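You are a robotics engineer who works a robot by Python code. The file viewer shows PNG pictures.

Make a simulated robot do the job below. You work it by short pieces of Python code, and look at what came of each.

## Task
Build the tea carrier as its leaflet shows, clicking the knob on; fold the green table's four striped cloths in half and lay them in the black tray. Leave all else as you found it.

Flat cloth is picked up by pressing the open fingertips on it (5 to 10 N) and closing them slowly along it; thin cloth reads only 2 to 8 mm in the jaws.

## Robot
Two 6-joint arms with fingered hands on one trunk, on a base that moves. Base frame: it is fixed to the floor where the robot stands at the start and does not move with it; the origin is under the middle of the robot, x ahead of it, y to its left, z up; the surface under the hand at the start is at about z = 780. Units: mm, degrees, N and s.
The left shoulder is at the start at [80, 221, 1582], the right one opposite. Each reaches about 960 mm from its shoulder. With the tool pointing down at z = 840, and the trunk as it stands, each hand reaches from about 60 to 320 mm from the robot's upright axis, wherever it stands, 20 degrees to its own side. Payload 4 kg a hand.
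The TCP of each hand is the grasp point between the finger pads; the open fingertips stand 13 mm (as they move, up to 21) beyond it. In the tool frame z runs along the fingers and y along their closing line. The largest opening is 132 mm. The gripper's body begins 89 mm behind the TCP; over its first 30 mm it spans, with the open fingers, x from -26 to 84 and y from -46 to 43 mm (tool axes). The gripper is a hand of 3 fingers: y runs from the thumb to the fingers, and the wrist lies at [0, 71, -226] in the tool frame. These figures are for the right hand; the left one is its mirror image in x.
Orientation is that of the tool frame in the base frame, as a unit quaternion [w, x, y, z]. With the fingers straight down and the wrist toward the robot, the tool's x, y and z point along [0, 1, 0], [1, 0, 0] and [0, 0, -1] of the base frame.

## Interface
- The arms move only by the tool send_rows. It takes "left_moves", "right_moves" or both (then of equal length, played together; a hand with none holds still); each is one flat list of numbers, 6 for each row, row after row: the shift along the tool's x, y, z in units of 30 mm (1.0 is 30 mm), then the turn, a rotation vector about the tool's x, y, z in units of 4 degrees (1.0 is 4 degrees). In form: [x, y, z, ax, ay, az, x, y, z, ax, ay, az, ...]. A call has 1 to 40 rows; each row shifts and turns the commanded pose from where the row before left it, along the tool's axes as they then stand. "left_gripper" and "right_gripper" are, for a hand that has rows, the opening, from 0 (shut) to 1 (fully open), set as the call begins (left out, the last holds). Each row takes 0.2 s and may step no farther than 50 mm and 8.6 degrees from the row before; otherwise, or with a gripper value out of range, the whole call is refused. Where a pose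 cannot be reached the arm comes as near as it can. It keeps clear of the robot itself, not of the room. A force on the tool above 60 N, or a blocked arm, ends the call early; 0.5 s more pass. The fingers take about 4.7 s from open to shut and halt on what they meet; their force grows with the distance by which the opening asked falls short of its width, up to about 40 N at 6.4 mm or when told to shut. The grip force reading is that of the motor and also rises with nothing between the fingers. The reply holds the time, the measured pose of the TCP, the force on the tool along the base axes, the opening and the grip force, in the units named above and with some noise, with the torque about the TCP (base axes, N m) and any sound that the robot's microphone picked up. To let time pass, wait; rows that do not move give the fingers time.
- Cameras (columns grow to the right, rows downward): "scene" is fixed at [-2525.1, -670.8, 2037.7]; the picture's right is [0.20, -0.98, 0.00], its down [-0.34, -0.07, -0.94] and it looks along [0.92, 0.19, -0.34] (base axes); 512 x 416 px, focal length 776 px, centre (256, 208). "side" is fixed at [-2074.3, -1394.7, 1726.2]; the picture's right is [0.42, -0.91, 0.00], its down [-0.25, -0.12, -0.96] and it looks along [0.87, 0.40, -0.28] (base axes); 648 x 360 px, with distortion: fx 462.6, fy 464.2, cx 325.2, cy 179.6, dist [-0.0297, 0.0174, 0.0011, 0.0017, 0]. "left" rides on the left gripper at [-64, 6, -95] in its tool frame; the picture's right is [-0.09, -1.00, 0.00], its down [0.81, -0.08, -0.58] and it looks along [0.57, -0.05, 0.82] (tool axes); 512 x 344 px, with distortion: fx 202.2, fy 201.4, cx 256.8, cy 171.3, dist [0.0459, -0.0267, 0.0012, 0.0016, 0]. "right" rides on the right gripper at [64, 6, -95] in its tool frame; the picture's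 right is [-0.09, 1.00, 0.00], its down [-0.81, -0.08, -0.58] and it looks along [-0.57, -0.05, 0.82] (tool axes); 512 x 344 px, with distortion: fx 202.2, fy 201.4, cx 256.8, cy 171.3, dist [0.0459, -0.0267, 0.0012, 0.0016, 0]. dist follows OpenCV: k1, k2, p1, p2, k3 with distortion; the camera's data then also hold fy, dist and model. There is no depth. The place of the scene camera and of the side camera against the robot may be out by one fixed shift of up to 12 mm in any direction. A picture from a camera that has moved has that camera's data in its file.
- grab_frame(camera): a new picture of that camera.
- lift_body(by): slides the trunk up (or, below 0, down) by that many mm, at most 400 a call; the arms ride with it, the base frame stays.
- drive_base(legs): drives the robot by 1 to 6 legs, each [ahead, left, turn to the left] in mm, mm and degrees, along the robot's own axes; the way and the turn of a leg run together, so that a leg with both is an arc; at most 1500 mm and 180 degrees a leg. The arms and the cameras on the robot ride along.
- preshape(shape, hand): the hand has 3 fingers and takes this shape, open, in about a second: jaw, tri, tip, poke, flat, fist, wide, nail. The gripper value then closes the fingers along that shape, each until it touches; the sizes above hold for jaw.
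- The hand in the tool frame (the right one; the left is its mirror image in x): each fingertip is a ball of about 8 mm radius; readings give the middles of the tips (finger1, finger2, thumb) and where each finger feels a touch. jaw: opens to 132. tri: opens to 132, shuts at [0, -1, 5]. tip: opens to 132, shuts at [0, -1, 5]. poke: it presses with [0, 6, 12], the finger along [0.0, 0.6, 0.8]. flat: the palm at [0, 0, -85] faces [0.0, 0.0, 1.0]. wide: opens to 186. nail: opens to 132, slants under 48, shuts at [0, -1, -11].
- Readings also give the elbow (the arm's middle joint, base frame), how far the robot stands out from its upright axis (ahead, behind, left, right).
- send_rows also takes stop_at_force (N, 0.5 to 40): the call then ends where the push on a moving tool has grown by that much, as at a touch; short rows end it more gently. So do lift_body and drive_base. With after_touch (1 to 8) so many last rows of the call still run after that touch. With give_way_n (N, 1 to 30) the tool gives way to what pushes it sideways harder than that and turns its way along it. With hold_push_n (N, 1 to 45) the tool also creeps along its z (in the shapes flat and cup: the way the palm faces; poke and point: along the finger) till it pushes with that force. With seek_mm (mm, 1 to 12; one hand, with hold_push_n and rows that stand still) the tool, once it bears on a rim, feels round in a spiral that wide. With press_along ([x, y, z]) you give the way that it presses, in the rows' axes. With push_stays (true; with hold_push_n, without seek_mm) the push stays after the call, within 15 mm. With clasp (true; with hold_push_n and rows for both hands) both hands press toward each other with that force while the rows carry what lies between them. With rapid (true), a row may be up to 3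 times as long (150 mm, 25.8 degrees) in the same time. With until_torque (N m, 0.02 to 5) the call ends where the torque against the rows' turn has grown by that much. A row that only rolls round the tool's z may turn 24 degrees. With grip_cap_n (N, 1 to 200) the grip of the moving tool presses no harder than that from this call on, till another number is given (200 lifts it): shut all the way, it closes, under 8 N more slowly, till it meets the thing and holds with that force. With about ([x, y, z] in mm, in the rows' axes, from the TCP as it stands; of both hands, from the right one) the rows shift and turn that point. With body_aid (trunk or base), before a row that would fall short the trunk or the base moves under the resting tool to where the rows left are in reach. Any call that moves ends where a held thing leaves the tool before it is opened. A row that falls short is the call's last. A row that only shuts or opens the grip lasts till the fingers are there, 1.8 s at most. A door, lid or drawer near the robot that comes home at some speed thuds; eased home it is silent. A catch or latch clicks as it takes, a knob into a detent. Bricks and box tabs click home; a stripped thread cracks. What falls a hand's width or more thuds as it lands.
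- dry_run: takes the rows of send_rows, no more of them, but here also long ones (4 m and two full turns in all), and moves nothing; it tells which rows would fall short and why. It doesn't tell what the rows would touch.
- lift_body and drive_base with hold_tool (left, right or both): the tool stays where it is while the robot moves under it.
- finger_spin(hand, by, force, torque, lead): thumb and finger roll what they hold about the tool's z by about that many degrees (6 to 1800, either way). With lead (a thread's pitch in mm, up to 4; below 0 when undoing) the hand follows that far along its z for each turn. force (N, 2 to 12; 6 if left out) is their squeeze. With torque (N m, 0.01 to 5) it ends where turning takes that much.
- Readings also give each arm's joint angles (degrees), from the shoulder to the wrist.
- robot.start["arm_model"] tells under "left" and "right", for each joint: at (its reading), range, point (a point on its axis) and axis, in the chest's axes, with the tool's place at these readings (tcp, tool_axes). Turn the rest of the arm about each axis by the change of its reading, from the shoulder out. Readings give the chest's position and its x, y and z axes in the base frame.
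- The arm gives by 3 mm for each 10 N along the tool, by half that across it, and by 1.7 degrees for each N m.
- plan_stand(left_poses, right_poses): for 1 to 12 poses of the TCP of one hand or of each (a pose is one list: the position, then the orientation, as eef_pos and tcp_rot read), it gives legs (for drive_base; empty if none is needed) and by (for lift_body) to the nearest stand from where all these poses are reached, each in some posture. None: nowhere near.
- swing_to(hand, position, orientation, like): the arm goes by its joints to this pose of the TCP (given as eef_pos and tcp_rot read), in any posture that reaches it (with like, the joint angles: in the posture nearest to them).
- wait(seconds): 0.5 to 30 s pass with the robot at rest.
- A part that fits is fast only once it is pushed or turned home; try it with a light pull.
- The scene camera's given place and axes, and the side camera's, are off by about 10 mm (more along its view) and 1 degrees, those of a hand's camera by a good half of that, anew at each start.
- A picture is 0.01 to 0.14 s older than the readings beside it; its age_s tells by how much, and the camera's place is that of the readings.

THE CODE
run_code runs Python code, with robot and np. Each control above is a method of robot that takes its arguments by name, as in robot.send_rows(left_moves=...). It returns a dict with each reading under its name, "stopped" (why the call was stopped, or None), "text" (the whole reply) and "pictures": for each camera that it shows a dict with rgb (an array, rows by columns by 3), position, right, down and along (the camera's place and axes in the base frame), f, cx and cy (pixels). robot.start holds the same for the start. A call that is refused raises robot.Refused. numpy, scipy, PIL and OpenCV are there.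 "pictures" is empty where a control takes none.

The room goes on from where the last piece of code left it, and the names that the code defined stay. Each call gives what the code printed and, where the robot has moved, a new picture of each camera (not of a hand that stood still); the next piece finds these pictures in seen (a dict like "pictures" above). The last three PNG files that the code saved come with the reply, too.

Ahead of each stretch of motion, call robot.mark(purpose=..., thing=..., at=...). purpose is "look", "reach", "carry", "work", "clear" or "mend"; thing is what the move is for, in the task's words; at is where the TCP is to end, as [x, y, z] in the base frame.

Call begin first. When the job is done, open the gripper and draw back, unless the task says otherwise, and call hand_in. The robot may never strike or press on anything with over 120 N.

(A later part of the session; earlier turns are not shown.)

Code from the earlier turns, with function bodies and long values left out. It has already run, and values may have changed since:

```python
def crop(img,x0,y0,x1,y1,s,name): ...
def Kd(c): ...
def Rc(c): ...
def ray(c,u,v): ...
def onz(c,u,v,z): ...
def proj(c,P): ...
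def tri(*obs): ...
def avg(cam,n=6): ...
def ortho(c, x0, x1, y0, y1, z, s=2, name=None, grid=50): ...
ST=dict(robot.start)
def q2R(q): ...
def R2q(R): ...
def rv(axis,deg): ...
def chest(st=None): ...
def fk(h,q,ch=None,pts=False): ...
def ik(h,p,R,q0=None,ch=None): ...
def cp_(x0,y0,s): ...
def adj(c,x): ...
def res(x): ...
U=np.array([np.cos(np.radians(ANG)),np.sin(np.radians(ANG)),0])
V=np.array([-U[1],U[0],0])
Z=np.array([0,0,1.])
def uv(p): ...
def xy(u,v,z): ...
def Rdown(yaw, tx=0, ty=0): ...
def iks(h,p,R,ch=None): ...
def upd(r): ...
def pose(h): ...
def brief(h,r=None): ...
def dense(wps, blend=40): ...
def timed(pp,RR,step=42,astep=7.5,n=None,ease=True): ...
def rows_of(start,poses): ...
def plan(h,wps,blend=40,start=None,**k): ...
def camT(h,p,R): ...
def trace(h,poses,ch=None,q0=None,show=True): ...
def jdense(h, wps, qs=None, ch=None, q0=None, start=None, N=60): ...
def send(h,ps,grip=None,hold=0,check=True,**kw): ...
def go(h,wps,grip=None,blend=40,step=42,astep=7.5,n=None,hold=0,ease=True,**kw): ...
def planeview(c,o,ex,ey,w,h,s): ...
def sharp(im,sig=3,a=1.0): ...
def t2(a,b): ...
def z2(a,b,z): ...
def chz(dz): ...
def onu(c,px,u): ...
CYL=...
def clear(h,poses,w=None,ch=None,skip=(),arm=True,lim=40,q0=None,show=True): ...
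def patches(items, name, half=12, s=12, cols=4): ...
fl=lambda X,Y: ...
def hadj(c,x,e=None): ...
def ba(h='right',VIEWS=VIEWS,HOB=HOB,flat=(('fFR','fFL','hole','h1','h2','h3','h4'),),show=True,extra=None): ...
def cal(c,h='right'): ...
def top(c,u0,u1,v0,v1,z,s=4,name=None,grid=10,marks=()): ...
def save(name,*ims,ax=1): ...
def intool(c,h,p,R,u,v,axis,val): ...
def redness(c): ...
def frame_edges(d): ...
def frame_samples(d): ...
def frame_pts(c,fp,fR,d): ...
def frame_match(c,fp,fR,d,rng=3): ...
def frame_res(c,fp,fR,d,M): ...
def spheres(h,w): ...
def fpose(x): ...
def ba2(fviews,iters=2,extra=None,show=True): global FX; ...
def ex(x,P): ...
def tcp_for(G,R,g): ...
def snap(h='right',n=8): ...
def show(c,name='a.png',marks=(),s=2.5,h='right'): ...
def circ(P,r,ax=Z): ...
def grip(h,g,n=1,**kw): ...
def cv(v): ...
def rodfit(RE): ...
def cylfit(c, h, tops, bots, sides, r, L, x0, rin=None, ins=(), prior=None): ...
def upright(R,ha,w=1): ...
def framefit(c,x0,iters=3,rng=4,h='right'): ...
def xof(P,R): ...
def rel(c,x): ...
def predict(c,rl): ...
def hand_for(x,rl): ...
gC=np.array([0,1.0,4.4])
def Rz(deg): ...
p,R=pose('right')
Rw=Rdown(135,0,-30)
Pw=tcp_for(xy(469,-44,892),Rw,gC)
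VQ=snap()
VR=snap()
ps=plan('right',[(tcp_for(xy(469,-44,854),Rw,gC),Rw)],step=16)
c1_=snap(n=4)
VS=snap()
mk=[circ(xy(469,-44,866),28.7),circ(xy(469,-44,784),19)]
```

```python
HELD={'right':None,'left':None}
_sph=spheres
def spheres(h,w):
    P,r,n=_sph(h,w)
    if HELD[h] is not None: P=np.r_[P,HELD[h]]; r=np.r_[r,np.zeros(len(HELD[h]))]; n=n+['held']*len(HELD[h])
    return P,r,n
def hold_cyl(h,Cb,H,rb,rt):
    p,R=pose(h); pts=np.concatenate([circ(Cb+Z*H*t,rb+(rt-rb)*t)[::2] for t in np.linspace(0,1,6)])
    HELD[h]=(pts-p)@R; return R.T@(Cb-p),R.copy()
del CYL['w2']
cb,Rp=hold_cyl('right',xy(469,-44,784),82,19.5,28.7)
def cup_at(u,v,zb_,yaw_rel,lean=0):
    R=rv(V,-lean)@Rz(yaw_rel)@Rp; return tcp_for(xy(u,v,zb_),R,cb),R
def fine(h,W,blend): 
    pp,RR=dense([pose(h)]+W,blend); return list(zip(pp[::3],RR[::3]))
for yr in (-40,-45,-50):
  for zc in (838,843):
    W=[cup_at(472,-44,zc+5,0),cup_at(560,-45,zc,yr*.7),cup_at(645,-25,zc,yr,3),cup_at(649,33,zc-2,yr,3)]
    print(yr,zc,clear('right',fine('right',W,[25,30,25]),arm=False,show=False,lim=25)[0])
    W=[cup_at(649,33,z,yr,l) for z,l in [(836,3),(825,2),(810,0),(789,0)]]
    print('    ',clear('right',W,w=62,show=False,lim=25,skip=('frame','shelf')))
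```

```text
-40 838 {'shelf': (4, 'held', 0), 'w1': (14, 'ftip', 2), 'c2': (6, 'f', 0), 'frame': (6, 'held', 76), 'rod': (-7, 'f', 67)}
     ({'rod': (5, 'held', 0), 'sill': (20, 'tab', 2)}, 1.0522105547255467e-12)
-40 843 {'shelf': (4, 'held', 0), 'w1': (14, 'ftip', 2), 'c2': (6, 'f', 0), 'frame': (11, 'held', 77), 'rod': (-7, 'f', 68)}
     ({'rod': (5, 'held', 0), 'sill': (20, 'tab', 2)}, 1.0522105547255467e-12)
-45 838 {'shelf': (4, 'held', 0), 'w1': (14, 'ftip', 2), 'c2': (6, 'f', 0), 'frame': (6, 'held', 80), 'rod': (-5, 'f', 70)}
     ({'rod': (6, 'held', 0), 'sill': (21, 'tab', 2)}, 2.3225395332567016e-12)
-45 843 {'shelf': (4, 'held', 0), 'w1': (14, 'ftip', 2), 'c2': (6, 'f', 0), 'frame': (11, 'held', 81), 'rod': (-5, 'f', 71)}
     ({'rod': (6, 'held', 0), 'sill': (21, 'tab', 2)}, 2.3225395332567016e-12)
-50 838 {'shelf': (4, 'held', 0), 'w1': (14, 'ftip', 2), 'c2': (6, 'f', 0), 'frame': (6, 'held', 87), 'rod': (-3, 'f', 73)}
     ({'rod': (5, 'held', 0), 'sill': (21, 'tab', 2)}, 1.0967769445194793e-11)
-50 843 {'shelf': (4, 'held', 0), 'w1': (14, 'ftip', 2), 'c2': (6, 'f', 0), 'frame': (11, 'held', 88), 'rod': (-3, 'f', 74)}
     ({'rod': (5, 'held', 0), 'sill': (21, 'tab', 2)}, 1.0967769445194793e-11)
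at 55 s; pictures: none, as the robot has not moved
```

```python
for yr in (-60,-65,-70,-75):
    zc=840
    W=[cup_at(472,-44,zc+5,0),cup_at(560,-45,zc,yr*.7),cup_at(648,-25,zc,yr,2),cup_at(650,33,zc-2,yr,2)]
    print(yr,clear('right',fine('right',W,[25,30,25])[::2],show=False,lim=25,skip=('c2','shelf')))
    W=[cup_at(649,33,z,yr,l) for z,l in [(836,2),(825,2),(810,0),(789,0)]]
    print('    ',end='');clear('right',W,w=62,lim=25,skip=('frame','shelf'))
yr=-40
W=[cup_at(472,-44,848,0),cup_at(548,-15,zc,yr*.5),cup_at(552,85,zc,yr),cup_at(648,90,zc,yr,2),cup_at(650,33,zc-2,yr,2)]
print('left',clear('right',fine('right',W,[25,30,35,30])[::2],show=False,lim=25,skip=('c2','shelf')))
```

```text
-60 ({'w1': (14, 'ftip', 1), 'frame': (9, 'held', 49), 'rod': (-1, 'f', 40), 'sill': (24, 'f', 46)}, 1.316881041745203e-12)
    n 4 ikerr 0.0 {'rod': (6, 'held', 0), 'sill': (20, 'tab', 2)} ('qmin', array([-23.,  26.,  35., -45., -98., -24.]), 'qmax', array([-23.,  32.,  54., -44., -90., -17.]))
-65 ({'w1': (14, 'ftip', 1), 'frame': (9, 'held', 52), 'rod': (-1, 'f', 43), 'sill': (21, 'f', 49)}, 1.316881041745203e-12)
    n 4 ikerr 0.0 {'sill': (19, 'tab', 2), 'rod': (7, 'held', 1)} ('qmin', array([ -23.,   28.,   25.,  -44., -100.,  -19.]), 'qmax', array([-23.,  37.,  50., -42., -90., -11.]))
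-70 ({'w1': (14, 'ftip', 1), 'frame': (9, 'held', 55), 'rod': (-1, 'f', 45), 'sill': (18, 'f', 52)}, 1.8809493434388244e-12)
    n 4 ikerr 3.1 {'sill': (19, 'tab', 2), 'rod': (5, 't', 3)} ('qmin', array([ -23.,   31.,   12.,  -41., -102.,  -14.]), 'qmax', array([-23.,  44.,  45., -39., -87.,  -3.]))
-75 ({'w1': (14, 'ftip', 1), 'frame': (9, 'held', 58), 'rod': (0, 'f', 47), 'sill': (15, 'f', 55)}, 3.9538565227520736e-12)
    n 4 ikerr 9.7 {'sill': (18, 'tab', 2), 'rod': (1, 't', 3), 'wall': (24, 'ftip', 3)} ('qmin', array([ -23.,   34.,   12.,  -39., -103.,   -9.]), 'qmax', array([-22.,  46.,  39., -37., -89.,  -0.]))
left ({'w1': (14, 'ftip', 1), 'frame': (8, 'held', 48), 'rod': (2, 't', 38)}, 1.4988087632692184e-11)
at 55 s; pictures: none, as the robot has not moved
```

```python
for yr in (-50,-55,-60):
  for zc in (841,848):
    W=[cup_at(472,-46,zc+5,0),cup_at(560,-70,zc,yr*.7),cup_at(652,-62,zc,yr,0),cup_at(651,33,zc,yr,0)]
    print(yr,zc,clear('right',fine('right',W,[25,30,30])[::2],show=False,lim=25,skip=('c2','shelf')))
  W=[cup_at(u,33,z,yr,l) for u,z,l in [(651,836,0),(650,825,0),(649,810,0),(648.6,789,0)]]
  print('    ',end='');clear('right',W,w=62,lim=25,skip=('frame','shelf'))
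```

```text
-50 841 ({'w1': (14, 'ftip', 1), 'frame': (12, 'held', 27), 'sill': (17, 'tab', 41), 'rod': (10, 'f', 43)}, 1.935906544076931e-12)
-50 848 ({'w1': (14, 'ftip', 1), 'frame': (19, 'held', 42), 'sill': (17, 'tab', 42), 'rod': (14, 'held', 49)}, 2.645067389430235e-12)
    n 4 ikerr 0.0 {'sill': (18, 'tab', 0), 'rod': (9, 'held', 3)} ('qmin', array([-22.,  22.,  46., -47., -93., -35.]), 'qmax', array([-22.,  26.,  59., -47., -86., -27.]))
-55 841 ({'w1': (14, 'ftip', 1), 'frame': (12, 'held', 40), 'sill': (17, 'tab', 44), 'rod': (11, 'held', 51)}, 1.8778370677267765e-12)
-55 848 ({'w1': (14, 'ftip', 1), 'frame': (19, 'held', 43), 'sill': (16, 'f', 44), 'rod': (13, 'held', 51)}, 2.1755223355277996e-12)
    n 4 ikerr 0.0 {'sill': (18, 'tab', 0), 'rod': (8, 'held', 3)} ('qmin', array([-23.,  25.,  41., -46., -96., -30.]), 'qmax', array([-22.,  29.,  56., -46., -88., -22.]))
-60 841 ({'w1': (14, 'ftip', 1), 'frame': (12, 'held', 45), 'sill': (17, 'tab', 51), 'rod': (12, 'held', 53)}, 1.316881041745203e-12)
-60 848 ({'w1': (14, 'ftip', 1), 'frame': (19, 'held', 46), 'sill': (13, 'f', 50), 'rod': (13, 'held', 54)}, 3.1105115039225683e-12)
    n 4 ikerr 0.0 {'sill': (17, 'tab', 0), 'rod': (9, 'held', 3)} ('qmin', array([-23.,  27.,  35., -45., -98., -25.]), 'qmax', array([-23.,  32.,  52., -44., -90., -17.]))
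at 55 s; pictures: none, as the robot has not moved
```

```python
yr=-50; zc=845
robot.mark(purpose='carry',thing='the first white cup, into the back middle opening',at=cup_at(648.6,33,789,yr)[0].tolist())
ps=plan('right',[cup_at(471,-46,zc+6,0),cup_at(575,-69,zc,yr*.85)],blend=30,step=30); clear('right',ps,lim=25)
send('right',ps)
def cupmarks(H=82,rb=19.5,rt=28.7):
    p,R=pose('right'); B=p+R@cb; a=R@Rp.T@Z; print('cup bottom',uv(B),'axis',uv(a)[:2]*57.3); return [circ(B,rb,a),circ(B+a*H,rt,a)]
VT=snap(); show(VT,marks=cupmarks(),s=2)
```

```text
n 9 ikerr 0.0 {'shelf': (19, 'held', 0), 'w1': (15, 'ftip', 0), 'c2': (16, 'f', 0), 'frame': (16, 'held', 7)} ('qmin', array([-16., -21.,  91., -48., -88., -80.]), 'qmax', array([-14.,  -1., 110., -39., -50., -51.]))
right t 57.0 uvz [572.  -70.4 918.4] xyz [ 536.1 -211.4  918.4] F [1.2, 1.6, -1.1] M [-0.22, 0.21, -0.16] w 49.0 gf 10.0 q [-16.0, -1.2, 0.0, 92.2, -48.6, -88.7, -50.7] stop None
    ['right_touch: [[8.3, 26.3, 6.3], [-10.3, 28.3, 4.1], [0.1, -27.3, 3.1]]']
cup bottom [574.5 -69.6 845.3] axis [0.1 0.3]
at 57 s; pictures: scene, right, side, a.png
```

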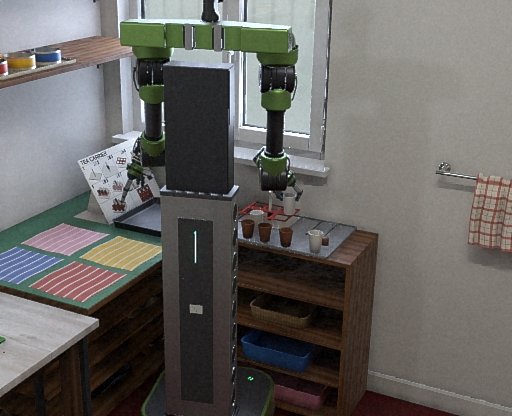

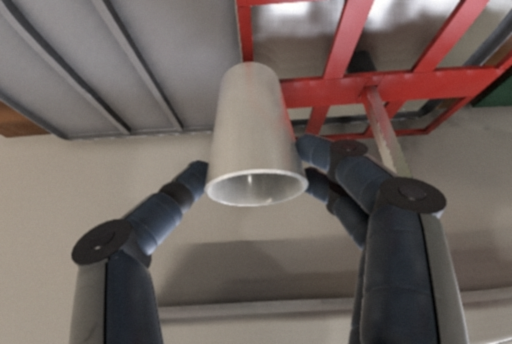

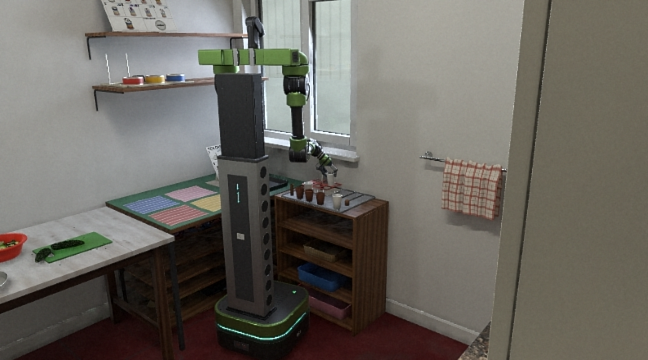

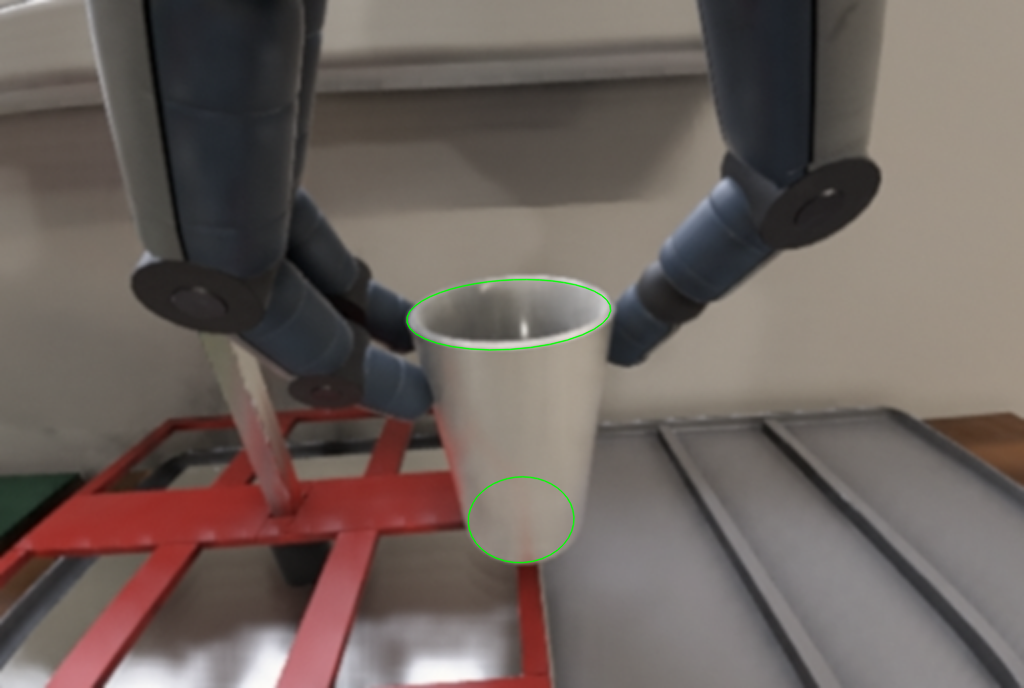

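```python
ps=plan('right',[cup_at(652,-64,zc,yr),cup_at(650.5,32.7,zc,yr),cup_at(650,32.7,830,yr)],blend=[30,8],step=20); clear('right',ps,lim=25,skip=('frame',))
r=send('right',ps)
VU=snap(n=4); show(VU,'b.png',marks=cupmarks(),s=1.5)
if r['stopped'] is None and np.linalg.norm(ST['right_contact_force'])<4:
    go('right',[cup_at(648.8,32.6,805,yr),cup_at(648.6,32.6,787.5,yr)],blend=5,step=6,ease=False,stop_at_force=3.5)
    VU=snap(n=4); show(VU,marks=cupmarks(),s=2)
```

```text
n 11 ikerr 0.0 {'sill': (17, 'tab', 5), 'rod': (10, 'held', 9)} ('qmin', array([-22.,   1.,  58., -49., -94., -50.]), 'qmax', array([-13.,  22.,  90., -47., -89., -34.]))
right t 59.7 uvz [648.   32.8 903.4] xyz [ 635.6 -130.5  903.4] F [0.3, 1.5, 0.1] M [-0.13, 0.16, -0.12] w 49.0 gf 9.4 q [-22.5, 22.0, 0.0, 59.5, -47.3, -92.5, -33.9] stop None
    ['right_touch: [[9.0, 25.9, 5.5], [-10.2, 27.9, 4.4], [0.8, -26.5, 3.0]]']
cup bottom [651.1  33.7 830.3] axis [-0.2 -0. ]
right t 62.0 uvz [646.   32.  862.2] xyz [ 633.4 -130.8  862.2] F [0.6, 1.5, 1.4] M [-0.2, 0.08, -0.12] w 49.0 gf 10.4 q [-22.5, 24.6, 0.0, 48.1, -47.4, -86.5, -27.3] stop None
    ['right_touch: [[9.1, 26.7, 6.2], [-9.5, 28.1, 3.9], [0.0, -27.0, 3.0]]']
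cup bottom [649.1  33.1 789.1] axis [-0.3 -0.2]
at 62 s; pictures: scene, right, side, b.png, a.png
```

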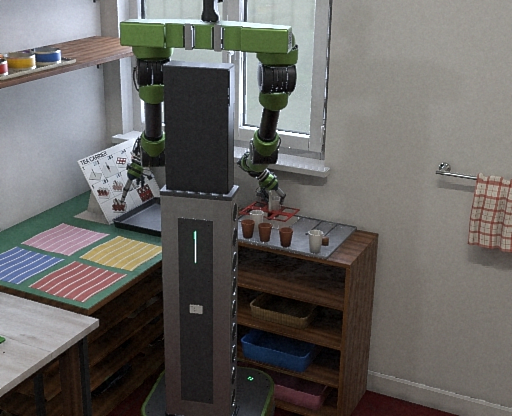

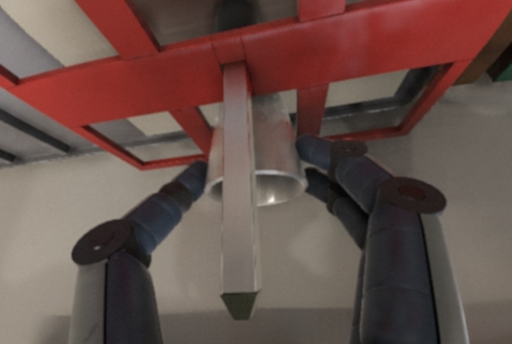

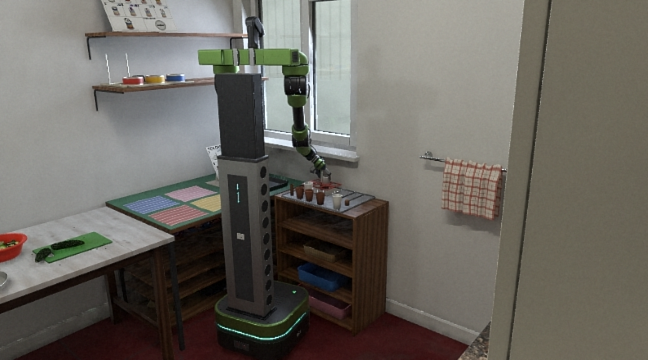

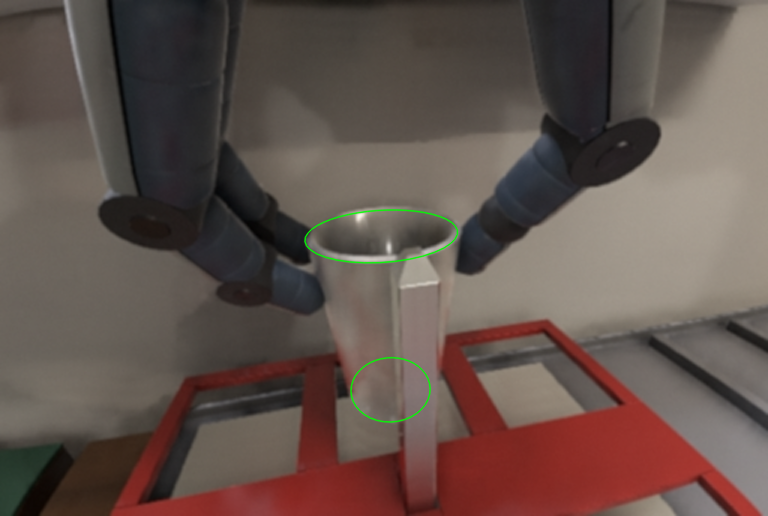

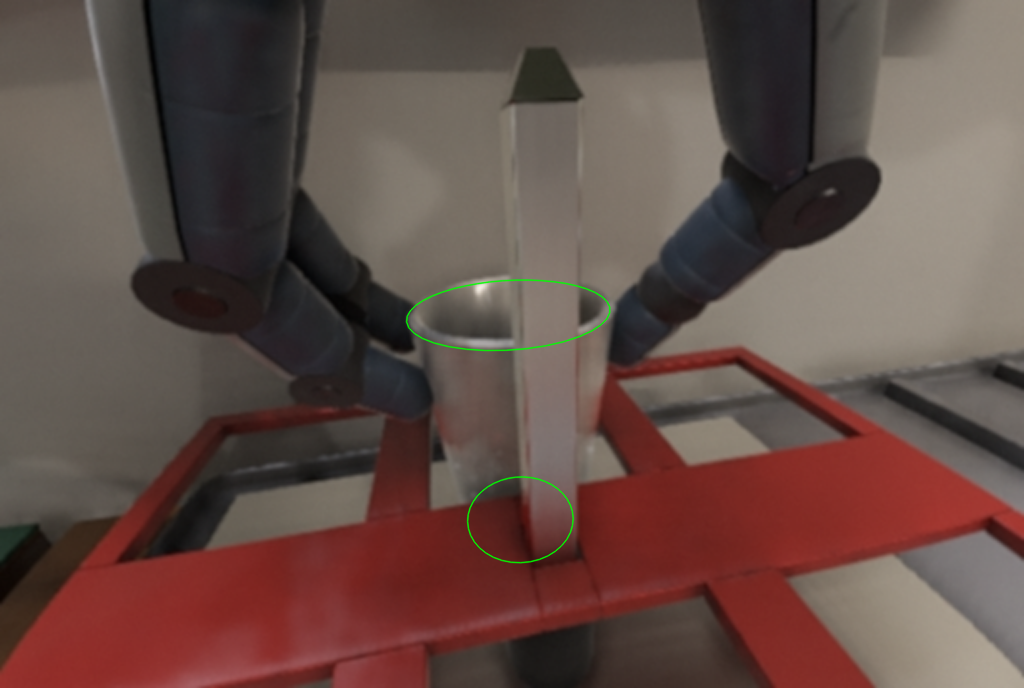

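```python
HELD['right']=None; CYL['B2']=(649,33,29,871)
p,R=pose('right')
Rw=Rdown(122,0,-30); n_='w1'
Pw=tcp_for(xy(*CYL[n_][:2],888),Rw,gC)
ps=plan('right',[(p+32*Z-12*U,R),(xy(560,33,902),Rz(6)@R),(Pw,Rw)],blend=[18,40],step=30)
b,e=clear('right',ps,w=70,lim=25)
robot.mark(purpose='clear',thing='the first white cup',at=(p+32*Z-12*U).tolist())
grip('right',72/132,1)
ps=plan('right',[(p+32*Z-12*U,R),(xy(560,33,902),Rz(6)@R),(Pw,Rw)],blend=[18,40],step=30)
robot.mark(purpose='reach',thing='the second white cup',at=tcp_for(xy(*CYL[n_][:2],854),Rw,gC).tolist())
send('right',ps)
def cylmarks(*ns): return [circ(xy(*CYL[n][:2],CYL[n][3]),CYL[n][2]-.3) for n in ns]
c=snap(n=4); show(c,marks=cylmarks('w1','B2'),s=2)
```

```text
n 9 ikerr 0.0 {'rod': (23, 't', 0), 'B2': (6, 'ftip', 0), 'w1': (10, 'ftip', 6)} ('qmin', array([-33., -11.,  53., -48., -95., -55.]), 'qmax', array([-23.,  23.,  98., -47., -76., -30.]))
right t 63.1 uvz [645.7  31.8 861.3] xyz [ 633.1 -130.9  861.3] F [0.2, 1.9, 0.3] M [-0.23, 0.1, -0.12] w 70.4 gf 0.1 q [-22.5, 24.7, 0.0, 47.9, -47.3, -86.4, -27.3] stop None
   tips [[12.2, 42.7, 4.4], [-11.7, 43.6, 4.6], [-0.3, -44.2, 3.8]]
right t 65.5 uvz [468.7  32.1 892.6] xyz [461.8 -86.3 892.6] F [1.7, 0.4, 0.4] M [-0.03, 0.32, -0.03] w 70.7 gf 0.1 q [-33.7, -11.2, 0.0, 98.0, -47.8, -77.4, -55.4] stop None
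at 66 s; pictures: scene, right, side, a.png
```

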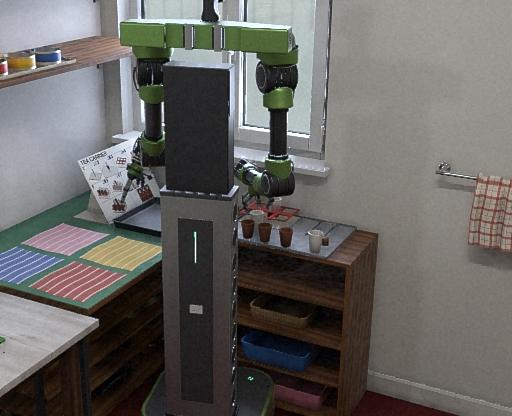

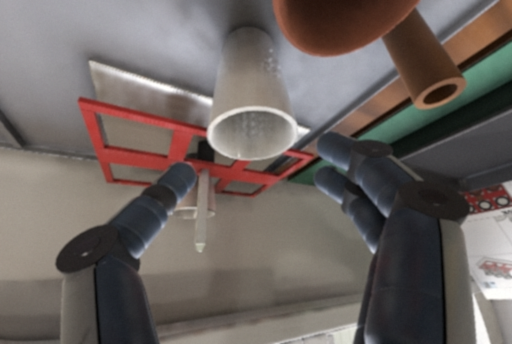

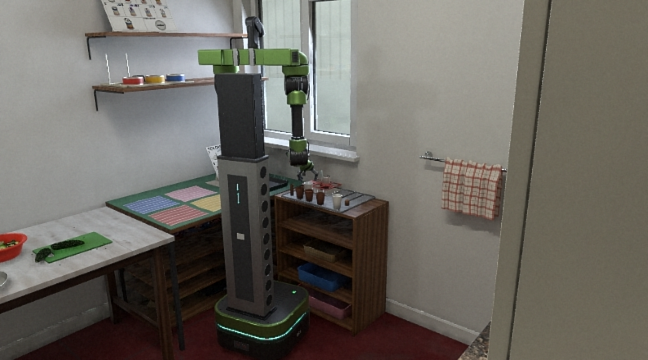

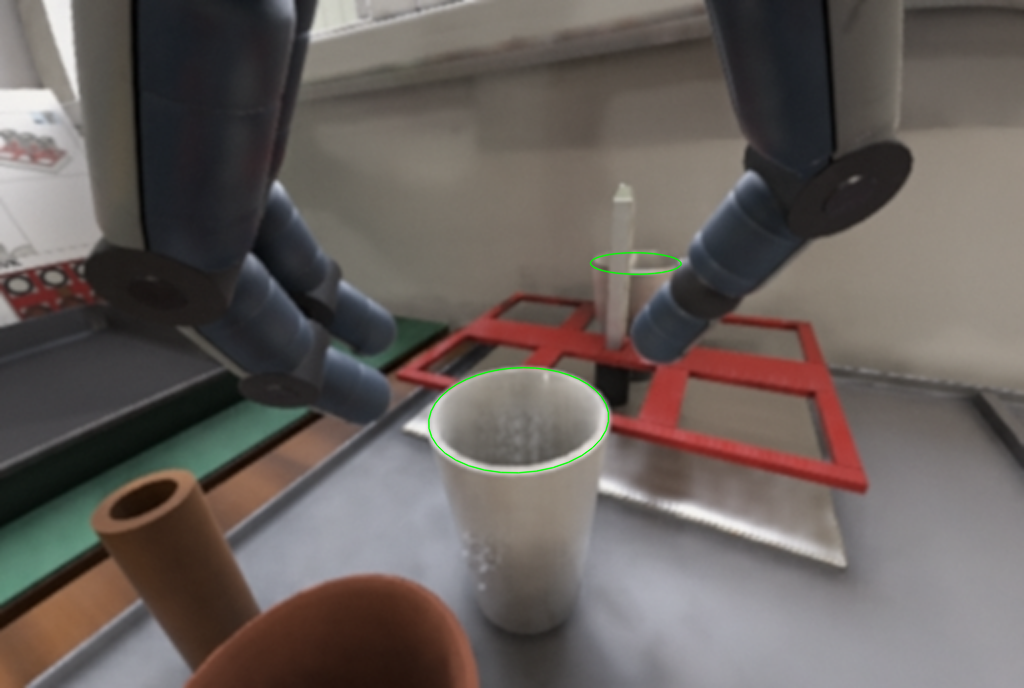

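```python
VW1=c
ps=plan('right',[(tcp_for(xy(470.5,34,854),Rw,gC),Rw)],step=16); clear('right',ps,skip=('w1',),lim=25)
send('right',ps)
grip('right',0,2,grip_cap_n=10)
del CYL['w1']
cb,Rp=hold_cyl('right',xy(470.5,34,784),82,19.5,28.7)
c=snap(n=4); show(c,marks=cupmarks(),s=1.6)
for yr in (3,8,13):
    zc=843
    W=[cup_at(472,36,zc+6,0),cup_at(560,118,zc,yr*.7),cup_at(648,108,zc,yr),cup_at(648.3,105.5,828,yr)]
    print(yr,clear('right',fine('right',W,[30,40,8])[::2],show=False,lim=25,skip=('shelf','frame')))
    W=[cup_at(u,105,z,yr,l) for u,z,l in [(648.3,828,0),(648.5,810,0),(648.6,789,0)]]
    print('    ',end='');clear('right',W,w=64,lim=25,skip=('frame','shelf'))
```

```text
n 3 ikerr 0.0 {'c1': (15, 'f', 2)} ('qmin', array([-33., -11.,  91., -49., -75., -54.]), 'qmax', array([-33., -10.,  95., -48., -72., -51.]))
right t 66.8 uvz [469.3  31.6 858. ] xyz [462.3 -86.9 858. ] F [1.5, 1.0, 0.5] M [-0.13, 0.3, -0.06] w 70.7 gf 0.1 q [-33.5, -10.3, 0.0, 91.1, -49.3, -72.6, -50.9] stop None
right t 68.5 uvz [469.1  32.1 857.1] xyz [462.2 -86.4 857.1] F [1.7, 0.6, 0.5] M [-0.07, 0.32, -0.03] w 49.0 gf 9.8 q [-33.6, -10.3, 0.0, 91.0, -49.3, -72.6, -50.8] stop None
    ['right_touch: [[9.9, 27.1, 5.3], [-9.9, 27.0, 4.4], [1.1, -25.6, 3.3]]']
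   tips [[11.5, 33.2, 4.6], [-11.1, 32.7, 4.6], [-0.2, -31.3, 3.9]]
cup bottom [470.5  34.  784. ] axis [-0. -0.]
3 ({'c1': (14, 'f', 0), 'rod': (24, 't', 24), 'sill': (15, 'tab', 31), 'B2': (22, 'held', 31)}, 1.261403422952428e-11)
    n 3 ikerr 0.0 {'sill': (15, 'tab', 0), 'B2': (1, 't', 2), 'rod': (12, 'body', 2)} ('qmin', array([-22.,  17.,  57., -50., -64., -63.]), 'qmax', array([-22.,  19.,  67., -47., -59., -57.]))
8 ({'c1': (14, 'f', 0), 'rod': (25, 't', 24), 'sill': (13, 'body', 31), 'B2': (22, 'held', 31)}, 1.186353989892114e-11)
    n 3 ikerr 0.0 {'sill': (13, 'body', 0), 'B2': (2, 't', 2), 'rod': (11, 'body', 2)} ('qmin', array([-21.,  16.,  58., -48., -60., -68.]), 'qmax', array([-21.,  18.,  68., -45., -54., -62.]))
13 ({'c1': (14, 'f', 0), 'sill': (8, 'body', 32), 'B2': (20, 'held', 32)}, 6.870352186150222e-13)
    n 3 ikerr 0.0 {'wall': (23, 'ttip', 0), 'sill': (8, 'body', 0), 'B2': (4, 't', 2), 'rod': (12, 'body', 2)} ('qmin', array([-20.,  15.,  60., -46., -56., -74.]), 'qmax', array([-20.,  17.,  69., -42., -50., -67.]))
at 69 s; pictures: scene, right, side, a.png
```

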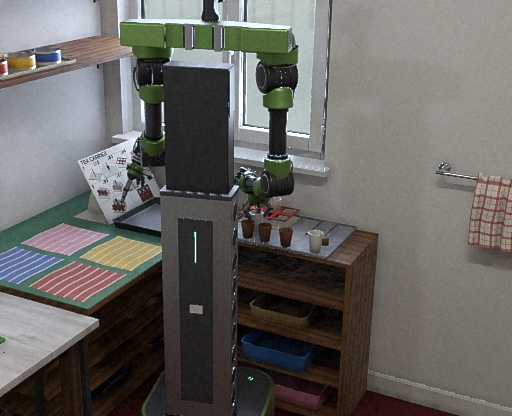

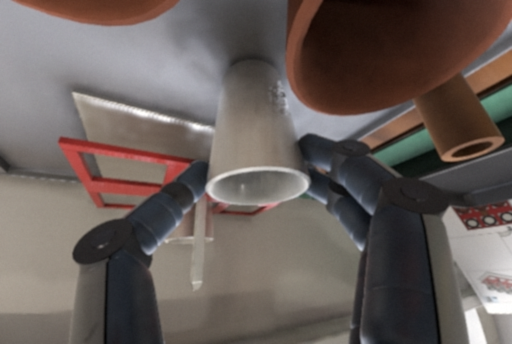

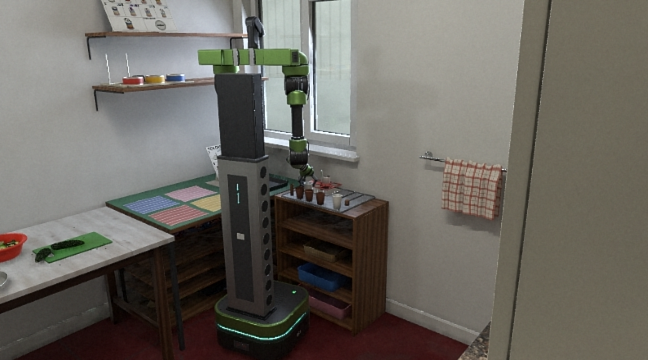

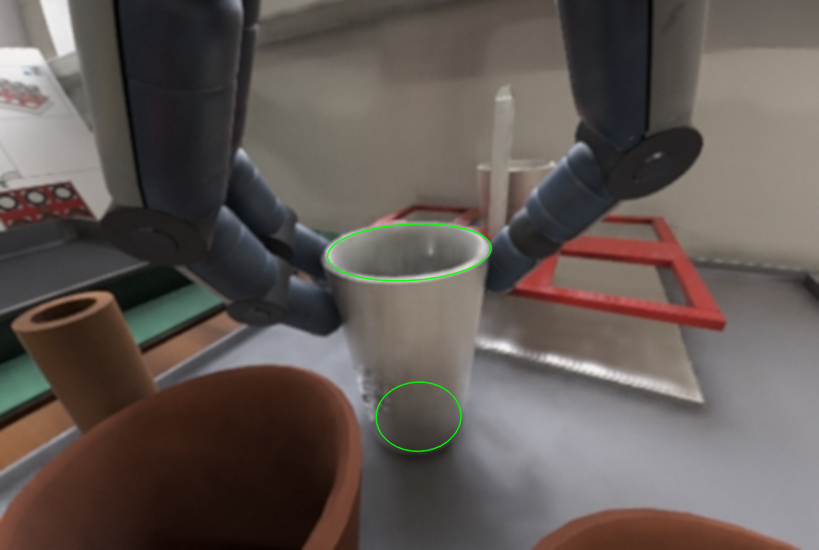

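```python
yr=9; zc=843
robot.mark(purpose='carry',thing='the second white cup, into the back left opening',at=cup_at(648.6,106,789,yr)[0].tolist())
ps=plan('right',[cup_at(472,36,zc+8,0),cup_at(560,116,zc,yr*.7),cup_at(646,107,zc,yr,2),cup_at(646.5,106,828,yr,1.5)],blend=[30,40,8],step=26)
b,e=clear('right',ps,lim=25,skip=('shelf','frame')); assert min(x[0] for x in b.values())>8
r=send('right',ps)
c=snap(n=4); show(c,'b.png',marks=cupmarks(),s=1.5)
if r['stopped'] is None and np.linalg.norm(ST['right_contact_force'])<4:
    go('right',[cup_at(648.3,106,808,yr),cup_at(648.5,106,787.5,yr)],blend=5,step=6,ease=False,stop_at_force=3.5)
    c=snap(n=4); show(c,marks=cupmarks(),s=2)
```

```text
n 12 ikerr 0.0 {'c1': (22, 'f', 0), 'sill': (18, 'body', 11), 'B2': (20, 'held', 11)} ('qmin', array([-33., -11.,  69., -49., -78., -69.]), 'qmax', array([-22.,  14., 101., -46., -59., -53.]))
right t 71.5 uvz [643.5 104.  902.2] xyz [649.1 -60.4 902.2] F [1.4, 1.0, -1.5] M [-0.12, 0.2, -0.05] w 49.0 gf 9.9 q [-22.0, 13.6, 0.0, 70.7, -46.2, -58.9, -67.7] stop None
    ['right_touch: [[9.5, 26.9, 4.7], [-10.4, 26.9, 4.5], [1.1, -26.5, 3.0]]']
cup bottom [646.7 106.4 829.2] axis [-1.6 -0.2]
right t 74.2 uvz [647.9 104.1 862.6] xyz [653.3 -61.4 862.6] F [1.2, 1.0, 1.0] M [-0.06, 0.3, 0.01] w 49.0 gf 10.0 q [-21.2, 17.0, 0.0, 59.9, -47.9, -54.2, -63.0] stop stopped in row 7 (right hand): the force on the tool changed by as much as was asked; the commanded pose now lies on the row's line, as far along as the tool got
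    ['right_touch: [[9.7, 27.1, 4.8], [-10.0, 27.0, 4.0], [0.8, -25.9, 3.3]]']
cup bottom [648.9 106.4 789.5] axis [ 0.  -0.1]
at 74 s; pictures: scene, right, side, b.png, a.png
```

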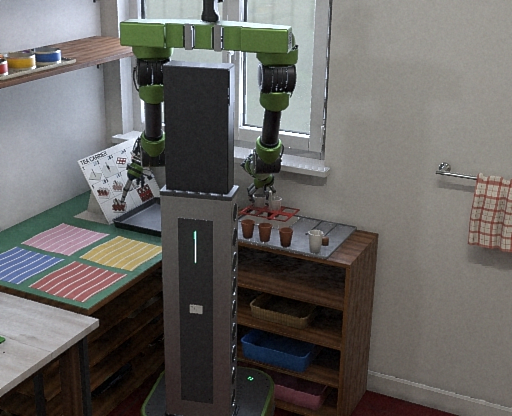

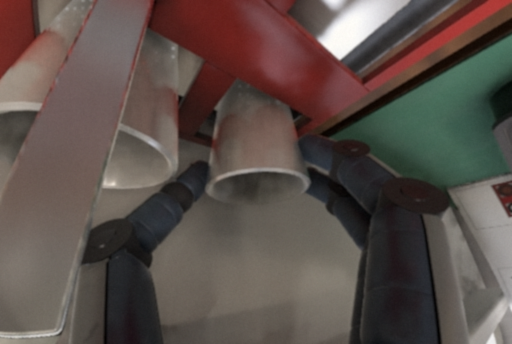

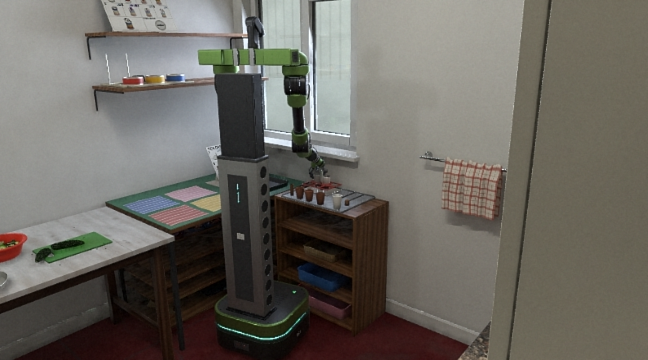

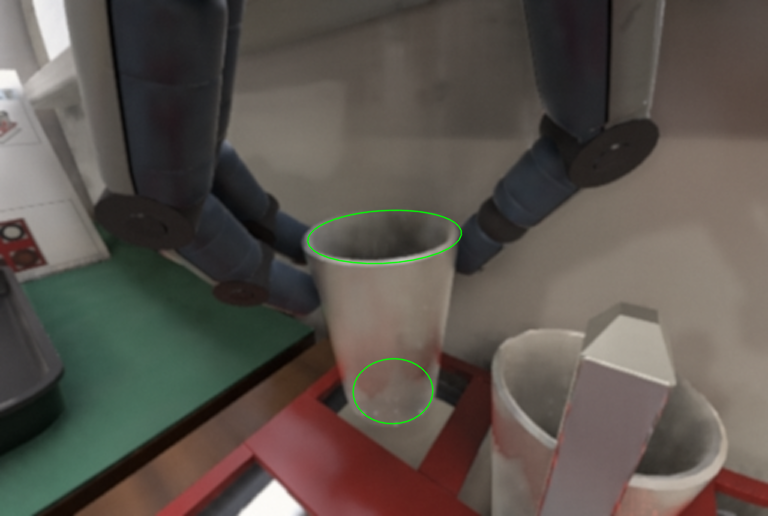

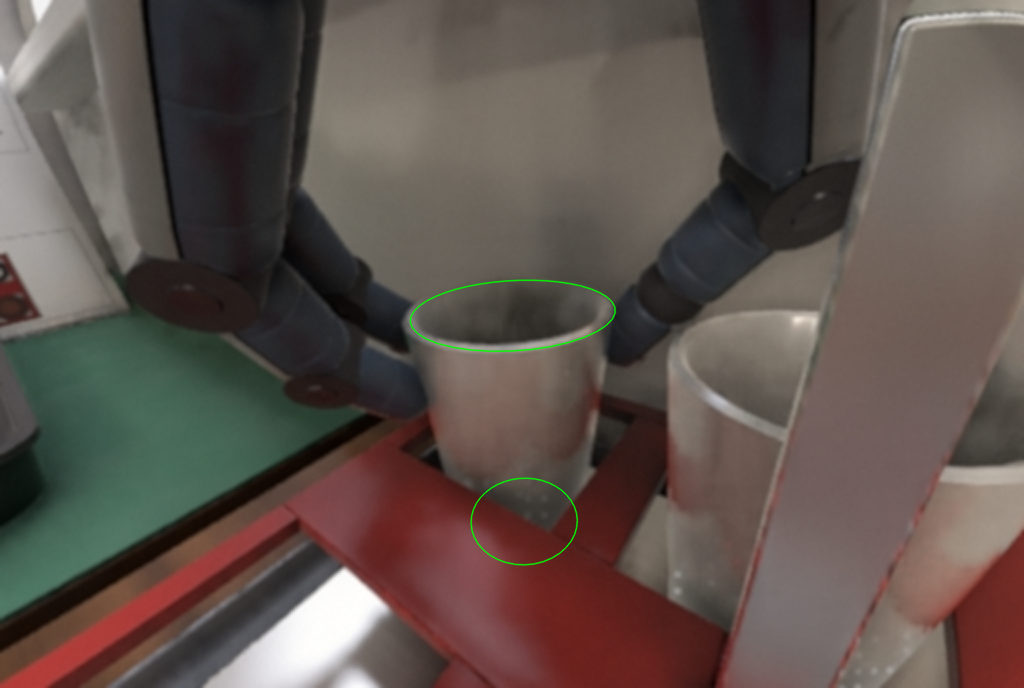

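```python
HELD['right']=None; CYL['B1']=(648.9,106.4,29,871)
p,R=pose('right')
Rw=Rdown(108,0,-30); n_='w3'
Pw=tcp_for(xy(*CYL[n_][:2],892),Rw,gC)
W=[(p+34*Z-4*U,R),(xy(520,108,915),R),(xy(440,-120,910),Rdown(115,0,-30)),(Pw,Rw)]
ps=plan('right',W,blend=[15,50,80],step=40)
b,e=clear('right',ps,w=64,lim=25); print(robot.dry_run(right_moves=rows_of(pose('right'),ps))['text'])
assert e<1 and min(x[0] for x in b.values())>2
robot.mark(purpose='clear',thing='the second white cup',at=W[0][0].tolist())
grip('right',64/132,1)
ps=plan('right',W,blend=[15,50,80],step=40)
robot.mark(purpose='reach',thing='the third white cup',at=tcp_for(xy(*CYL[n_][:2],854),Rw,gC).tolist())
send('right',ps,grip=76/132 if False else None)
c=snap(n=4); show(c,marks=cylmarks('w3','B2','B1','c3','knob'),s=2)
```

```text
n 16 ikerr 0.0 {'sill': (16, 'tab', 0), 'B2': (13, 'ttip', 0), 'B1': (4, 'ttip', 0), 'rod': (13, 't', 2), 'w3': (14, 'ftip', 15)} ('qmin', array([ -31.,  -37.,   64.,  -46.,  -73., -101.]), 'qmax', array([ 35.,  16., 115., -28., -35., -63.]))
right hand would fall short: row 14, 15, 16 (row 14: the arm would meet the robot's body; short by 20.0 mm and 1.0 degrees; no clear posture reaches the last pose from here; it does with the base 100.0 mm ahead and 0.0 to the left; it does with the tool turned by [-13.0, -1.0, -8.0] degrees about the base axes; with body_aid the robot looks for a place from which the rows are in reach)
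right fingertips at the last pose, as now bent (base frame): [[293.0, -325.0, 885.0], [313.0, -323.0, 897.0], [306.0, -389.0, 892.0]]
right t 75.4 uvz [648.  104.1 862.6] xyz [653.4 -61.5 862.6] F [1.5, 0.7, 0.4] M [-0.09, 0.3, 0.01] w 62.9 gf 0.0 q [-21.3, 17.0, 0.0, 59.9, -48.0, -54.2, -62.9] stop None
   tips [[10.8, 38.7, 5.1], [-12.7, 40.4, 5.1], [0.6, -40.8, 4.0]]
Traceback (most recent call last):
  File "code55", line 14, in <module>
    send('right',ps,grip=76/132 if False else None)
    ~~~~^^^^^^^^^^^^^^^^^^^^^^^^^^^^^^^^^^^^^^^^^^^
  File "code9", line 21, in send
    assert 'short' not in t,t
           ^^^^^^^^^^^^^^^^
AssertionError: right hand would fall short: row 14, 15, 16 (row 14: the arm would meet the robot's body; short by 20.0 mm and 1.0 degrees; no clear posture reaches the last pose from here; it does with the base 100.0 mm ahead and 0.0 to the left; it does with the tool turned by [-13.0, -1.0, -8.0] degrees about the base axes; with body_aid the robot looks for a place from which the rows are in reach)
right fingertips at the last pose, as now bent (base frame): [[292.0, -318.0, 885.0], [313.0, -316.0, 897.0], [307.0, -398.0, 892.0]]
at 75 s; pictures: scene, right, side
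```

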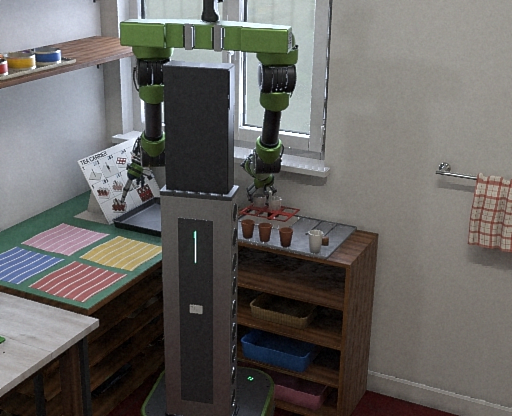

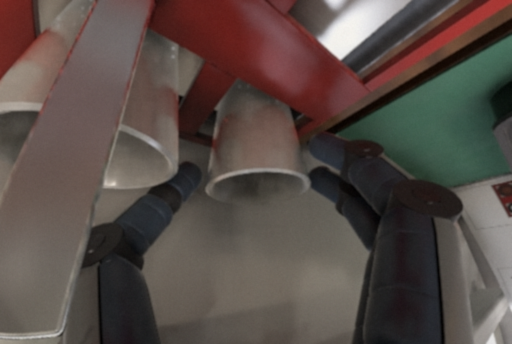

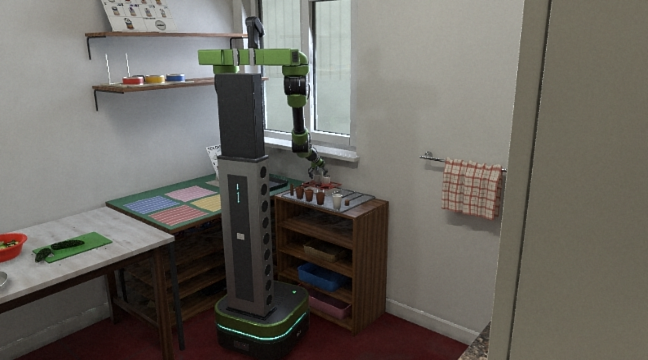

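```python
def dry(h,ps): 
    t=robot.dry_run(**{h+'_moves':rows_of(pose(h),ps)})['text']; return t.split('\n')[0][:230]
for th,ta in [(100,30),(90,30),(80,30),(70,30),(90,26),(100,24)]:
    Rw=Rdown(th,0,-ta)
    W=[(p+34*Z-4*U,R),(xy(520,108,915),R),(xy(470,-100,910),Rdown((th+131)/2-8,0,-30)),(tcp_for(xy(385,-268,895),Rw,gC),Rw),(tcp_for(xy(385,-268,854),Rw,gC),Rw)]
    ps=plan('right',W,blend=[15,50,80,10],step=40)
    print(th,ta,dry('right',ps)); q=trace('right',ps,show=False)[-1][0]; print('   ',q,fk('right',q,pts=True)[2][3])
```

```text
100 30 right hand would fall short: row 14, 15 (row 14: the arm would meet the robot's body; short by 35.0 mm and 1.0 degrees; no clear posture reaches the last pose from here; it does with the base 100.0 mm ahead and 0.0 to the left; it
    [ 26.8 -34.9   0.  107.2 -44.8 -39.5 -74. ] [ -84.2 -135.6 1193. ]
90 30 right hand would fall short: row 14, 15 (row 14: the arm would meet the robot's body; short by 9.0 mm and 1.0 degrees; the last pose is in reach with the trunk moved by 50.0 mm; with body_aid the robot looks for a place from which
    [ 17.3 -33.9   0.  106.8 -50.4 -53.8 -57.5] [ -89.8 -165.5 1189.8]
80 30 every row is in reach
    [  9.9 -31.9   0.  105.9 -51.  -67.4 -46.4] [ -83.7 -189.7 1183.9]
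70 30 every row is in reach
    [  4.9 -29.2   0.  104.6 -49.4 -79.4 -37.8] [ -69.7 -205.4 1176.6]
90 26 right hand would fall short: row 14, 15 (row 14: the arm would meet the robot's body; short by 9.0 mm and 1.0 degrees; the last pose is in reach with the trunk moved by 50.0 mm; with body_aid the robot looks for a place from which
    [ 17.  -32.3   0.  107.5 -47.5 -58.1 -62.9] [ -81.3 -168.9 1185.1]
100 24 right hand would fall short: row 14, 15 (row 14: the arm would meet the robot's body; short by 30.0 mm and 2.0 degrees; no clear posture reaches the last pose from here; it does with the base -71.0 mm ahead and 71.0 to the left; i
    [ 23.7 -32.7   0.  108.2 -42.3 -48.4 -79.1] [ -76.7 -149.7 1186.2]
at 75 s; pictures: scene, side
```

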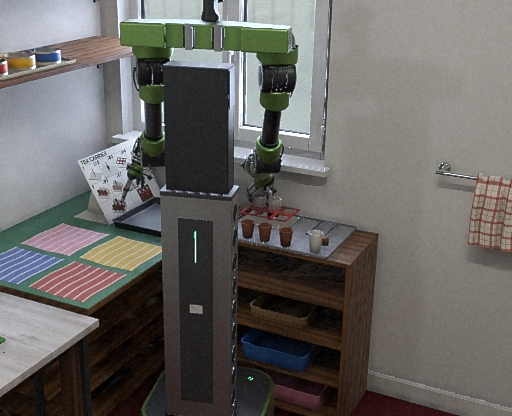

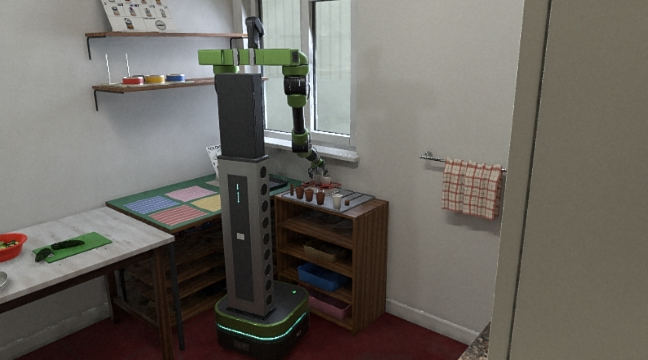

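```python
Rw=Rdown(75,0,-30)
W=[(p+34*Z-4*U,R),(xy(520,108,915),R),(xy(470,-100,912),Rdown(95,0,-30)),(tcp_for(xy(385,-268,893),Rw,gC),Rw)]
ps=plan('right',W,blend=[15,50,80],step=40)
b,e=clear('right',ps,w=64,lim=25); print(dry('right',ps))
robot.mark(purpose='reach',thing='the third white cup',at=tcp_for(xy(385,-268,854),Rw,gC).tolist())
send('right',ps,grip=72/132)
c=snap(n=4); show(c,marks=cylmarks('w3','B2','B1','c3','knob'),s=2)
top(cal(c),340,430,-315,-225,866,8,name='b.png',grid=10,marks=[(385,-268,28.7)]);
```

```text
n 16 ikerr 0.0 {'sill': (16, 'tab', 0), 'B2': (13, 'ttip', 0), 'B1': (4, 'ttip', 0), 'rod': (13, 't', 2), 'w3': (15, 'ftip', 15)} ('qmin', array([-32., -33.,  64., -49., -88., -69.]), 'qmax', array([  7.,  16., 113., -44., -56., -45.]))
every row is in reach
right t 79.3 uvz [ 381.1 -267.9  896.8] xyz [ 301.9 -354.8  896.8] F [0.8, 1.5, 0.0] M [-0.18, 0.18, -0.14] w 71.4 gf 0.1 q [6.5, -33.2, 0.0, 113.6, -49.2, -77.5, -45.9] stop None
at 79 s; pictures: scene, right, side, a.png, b.png
```

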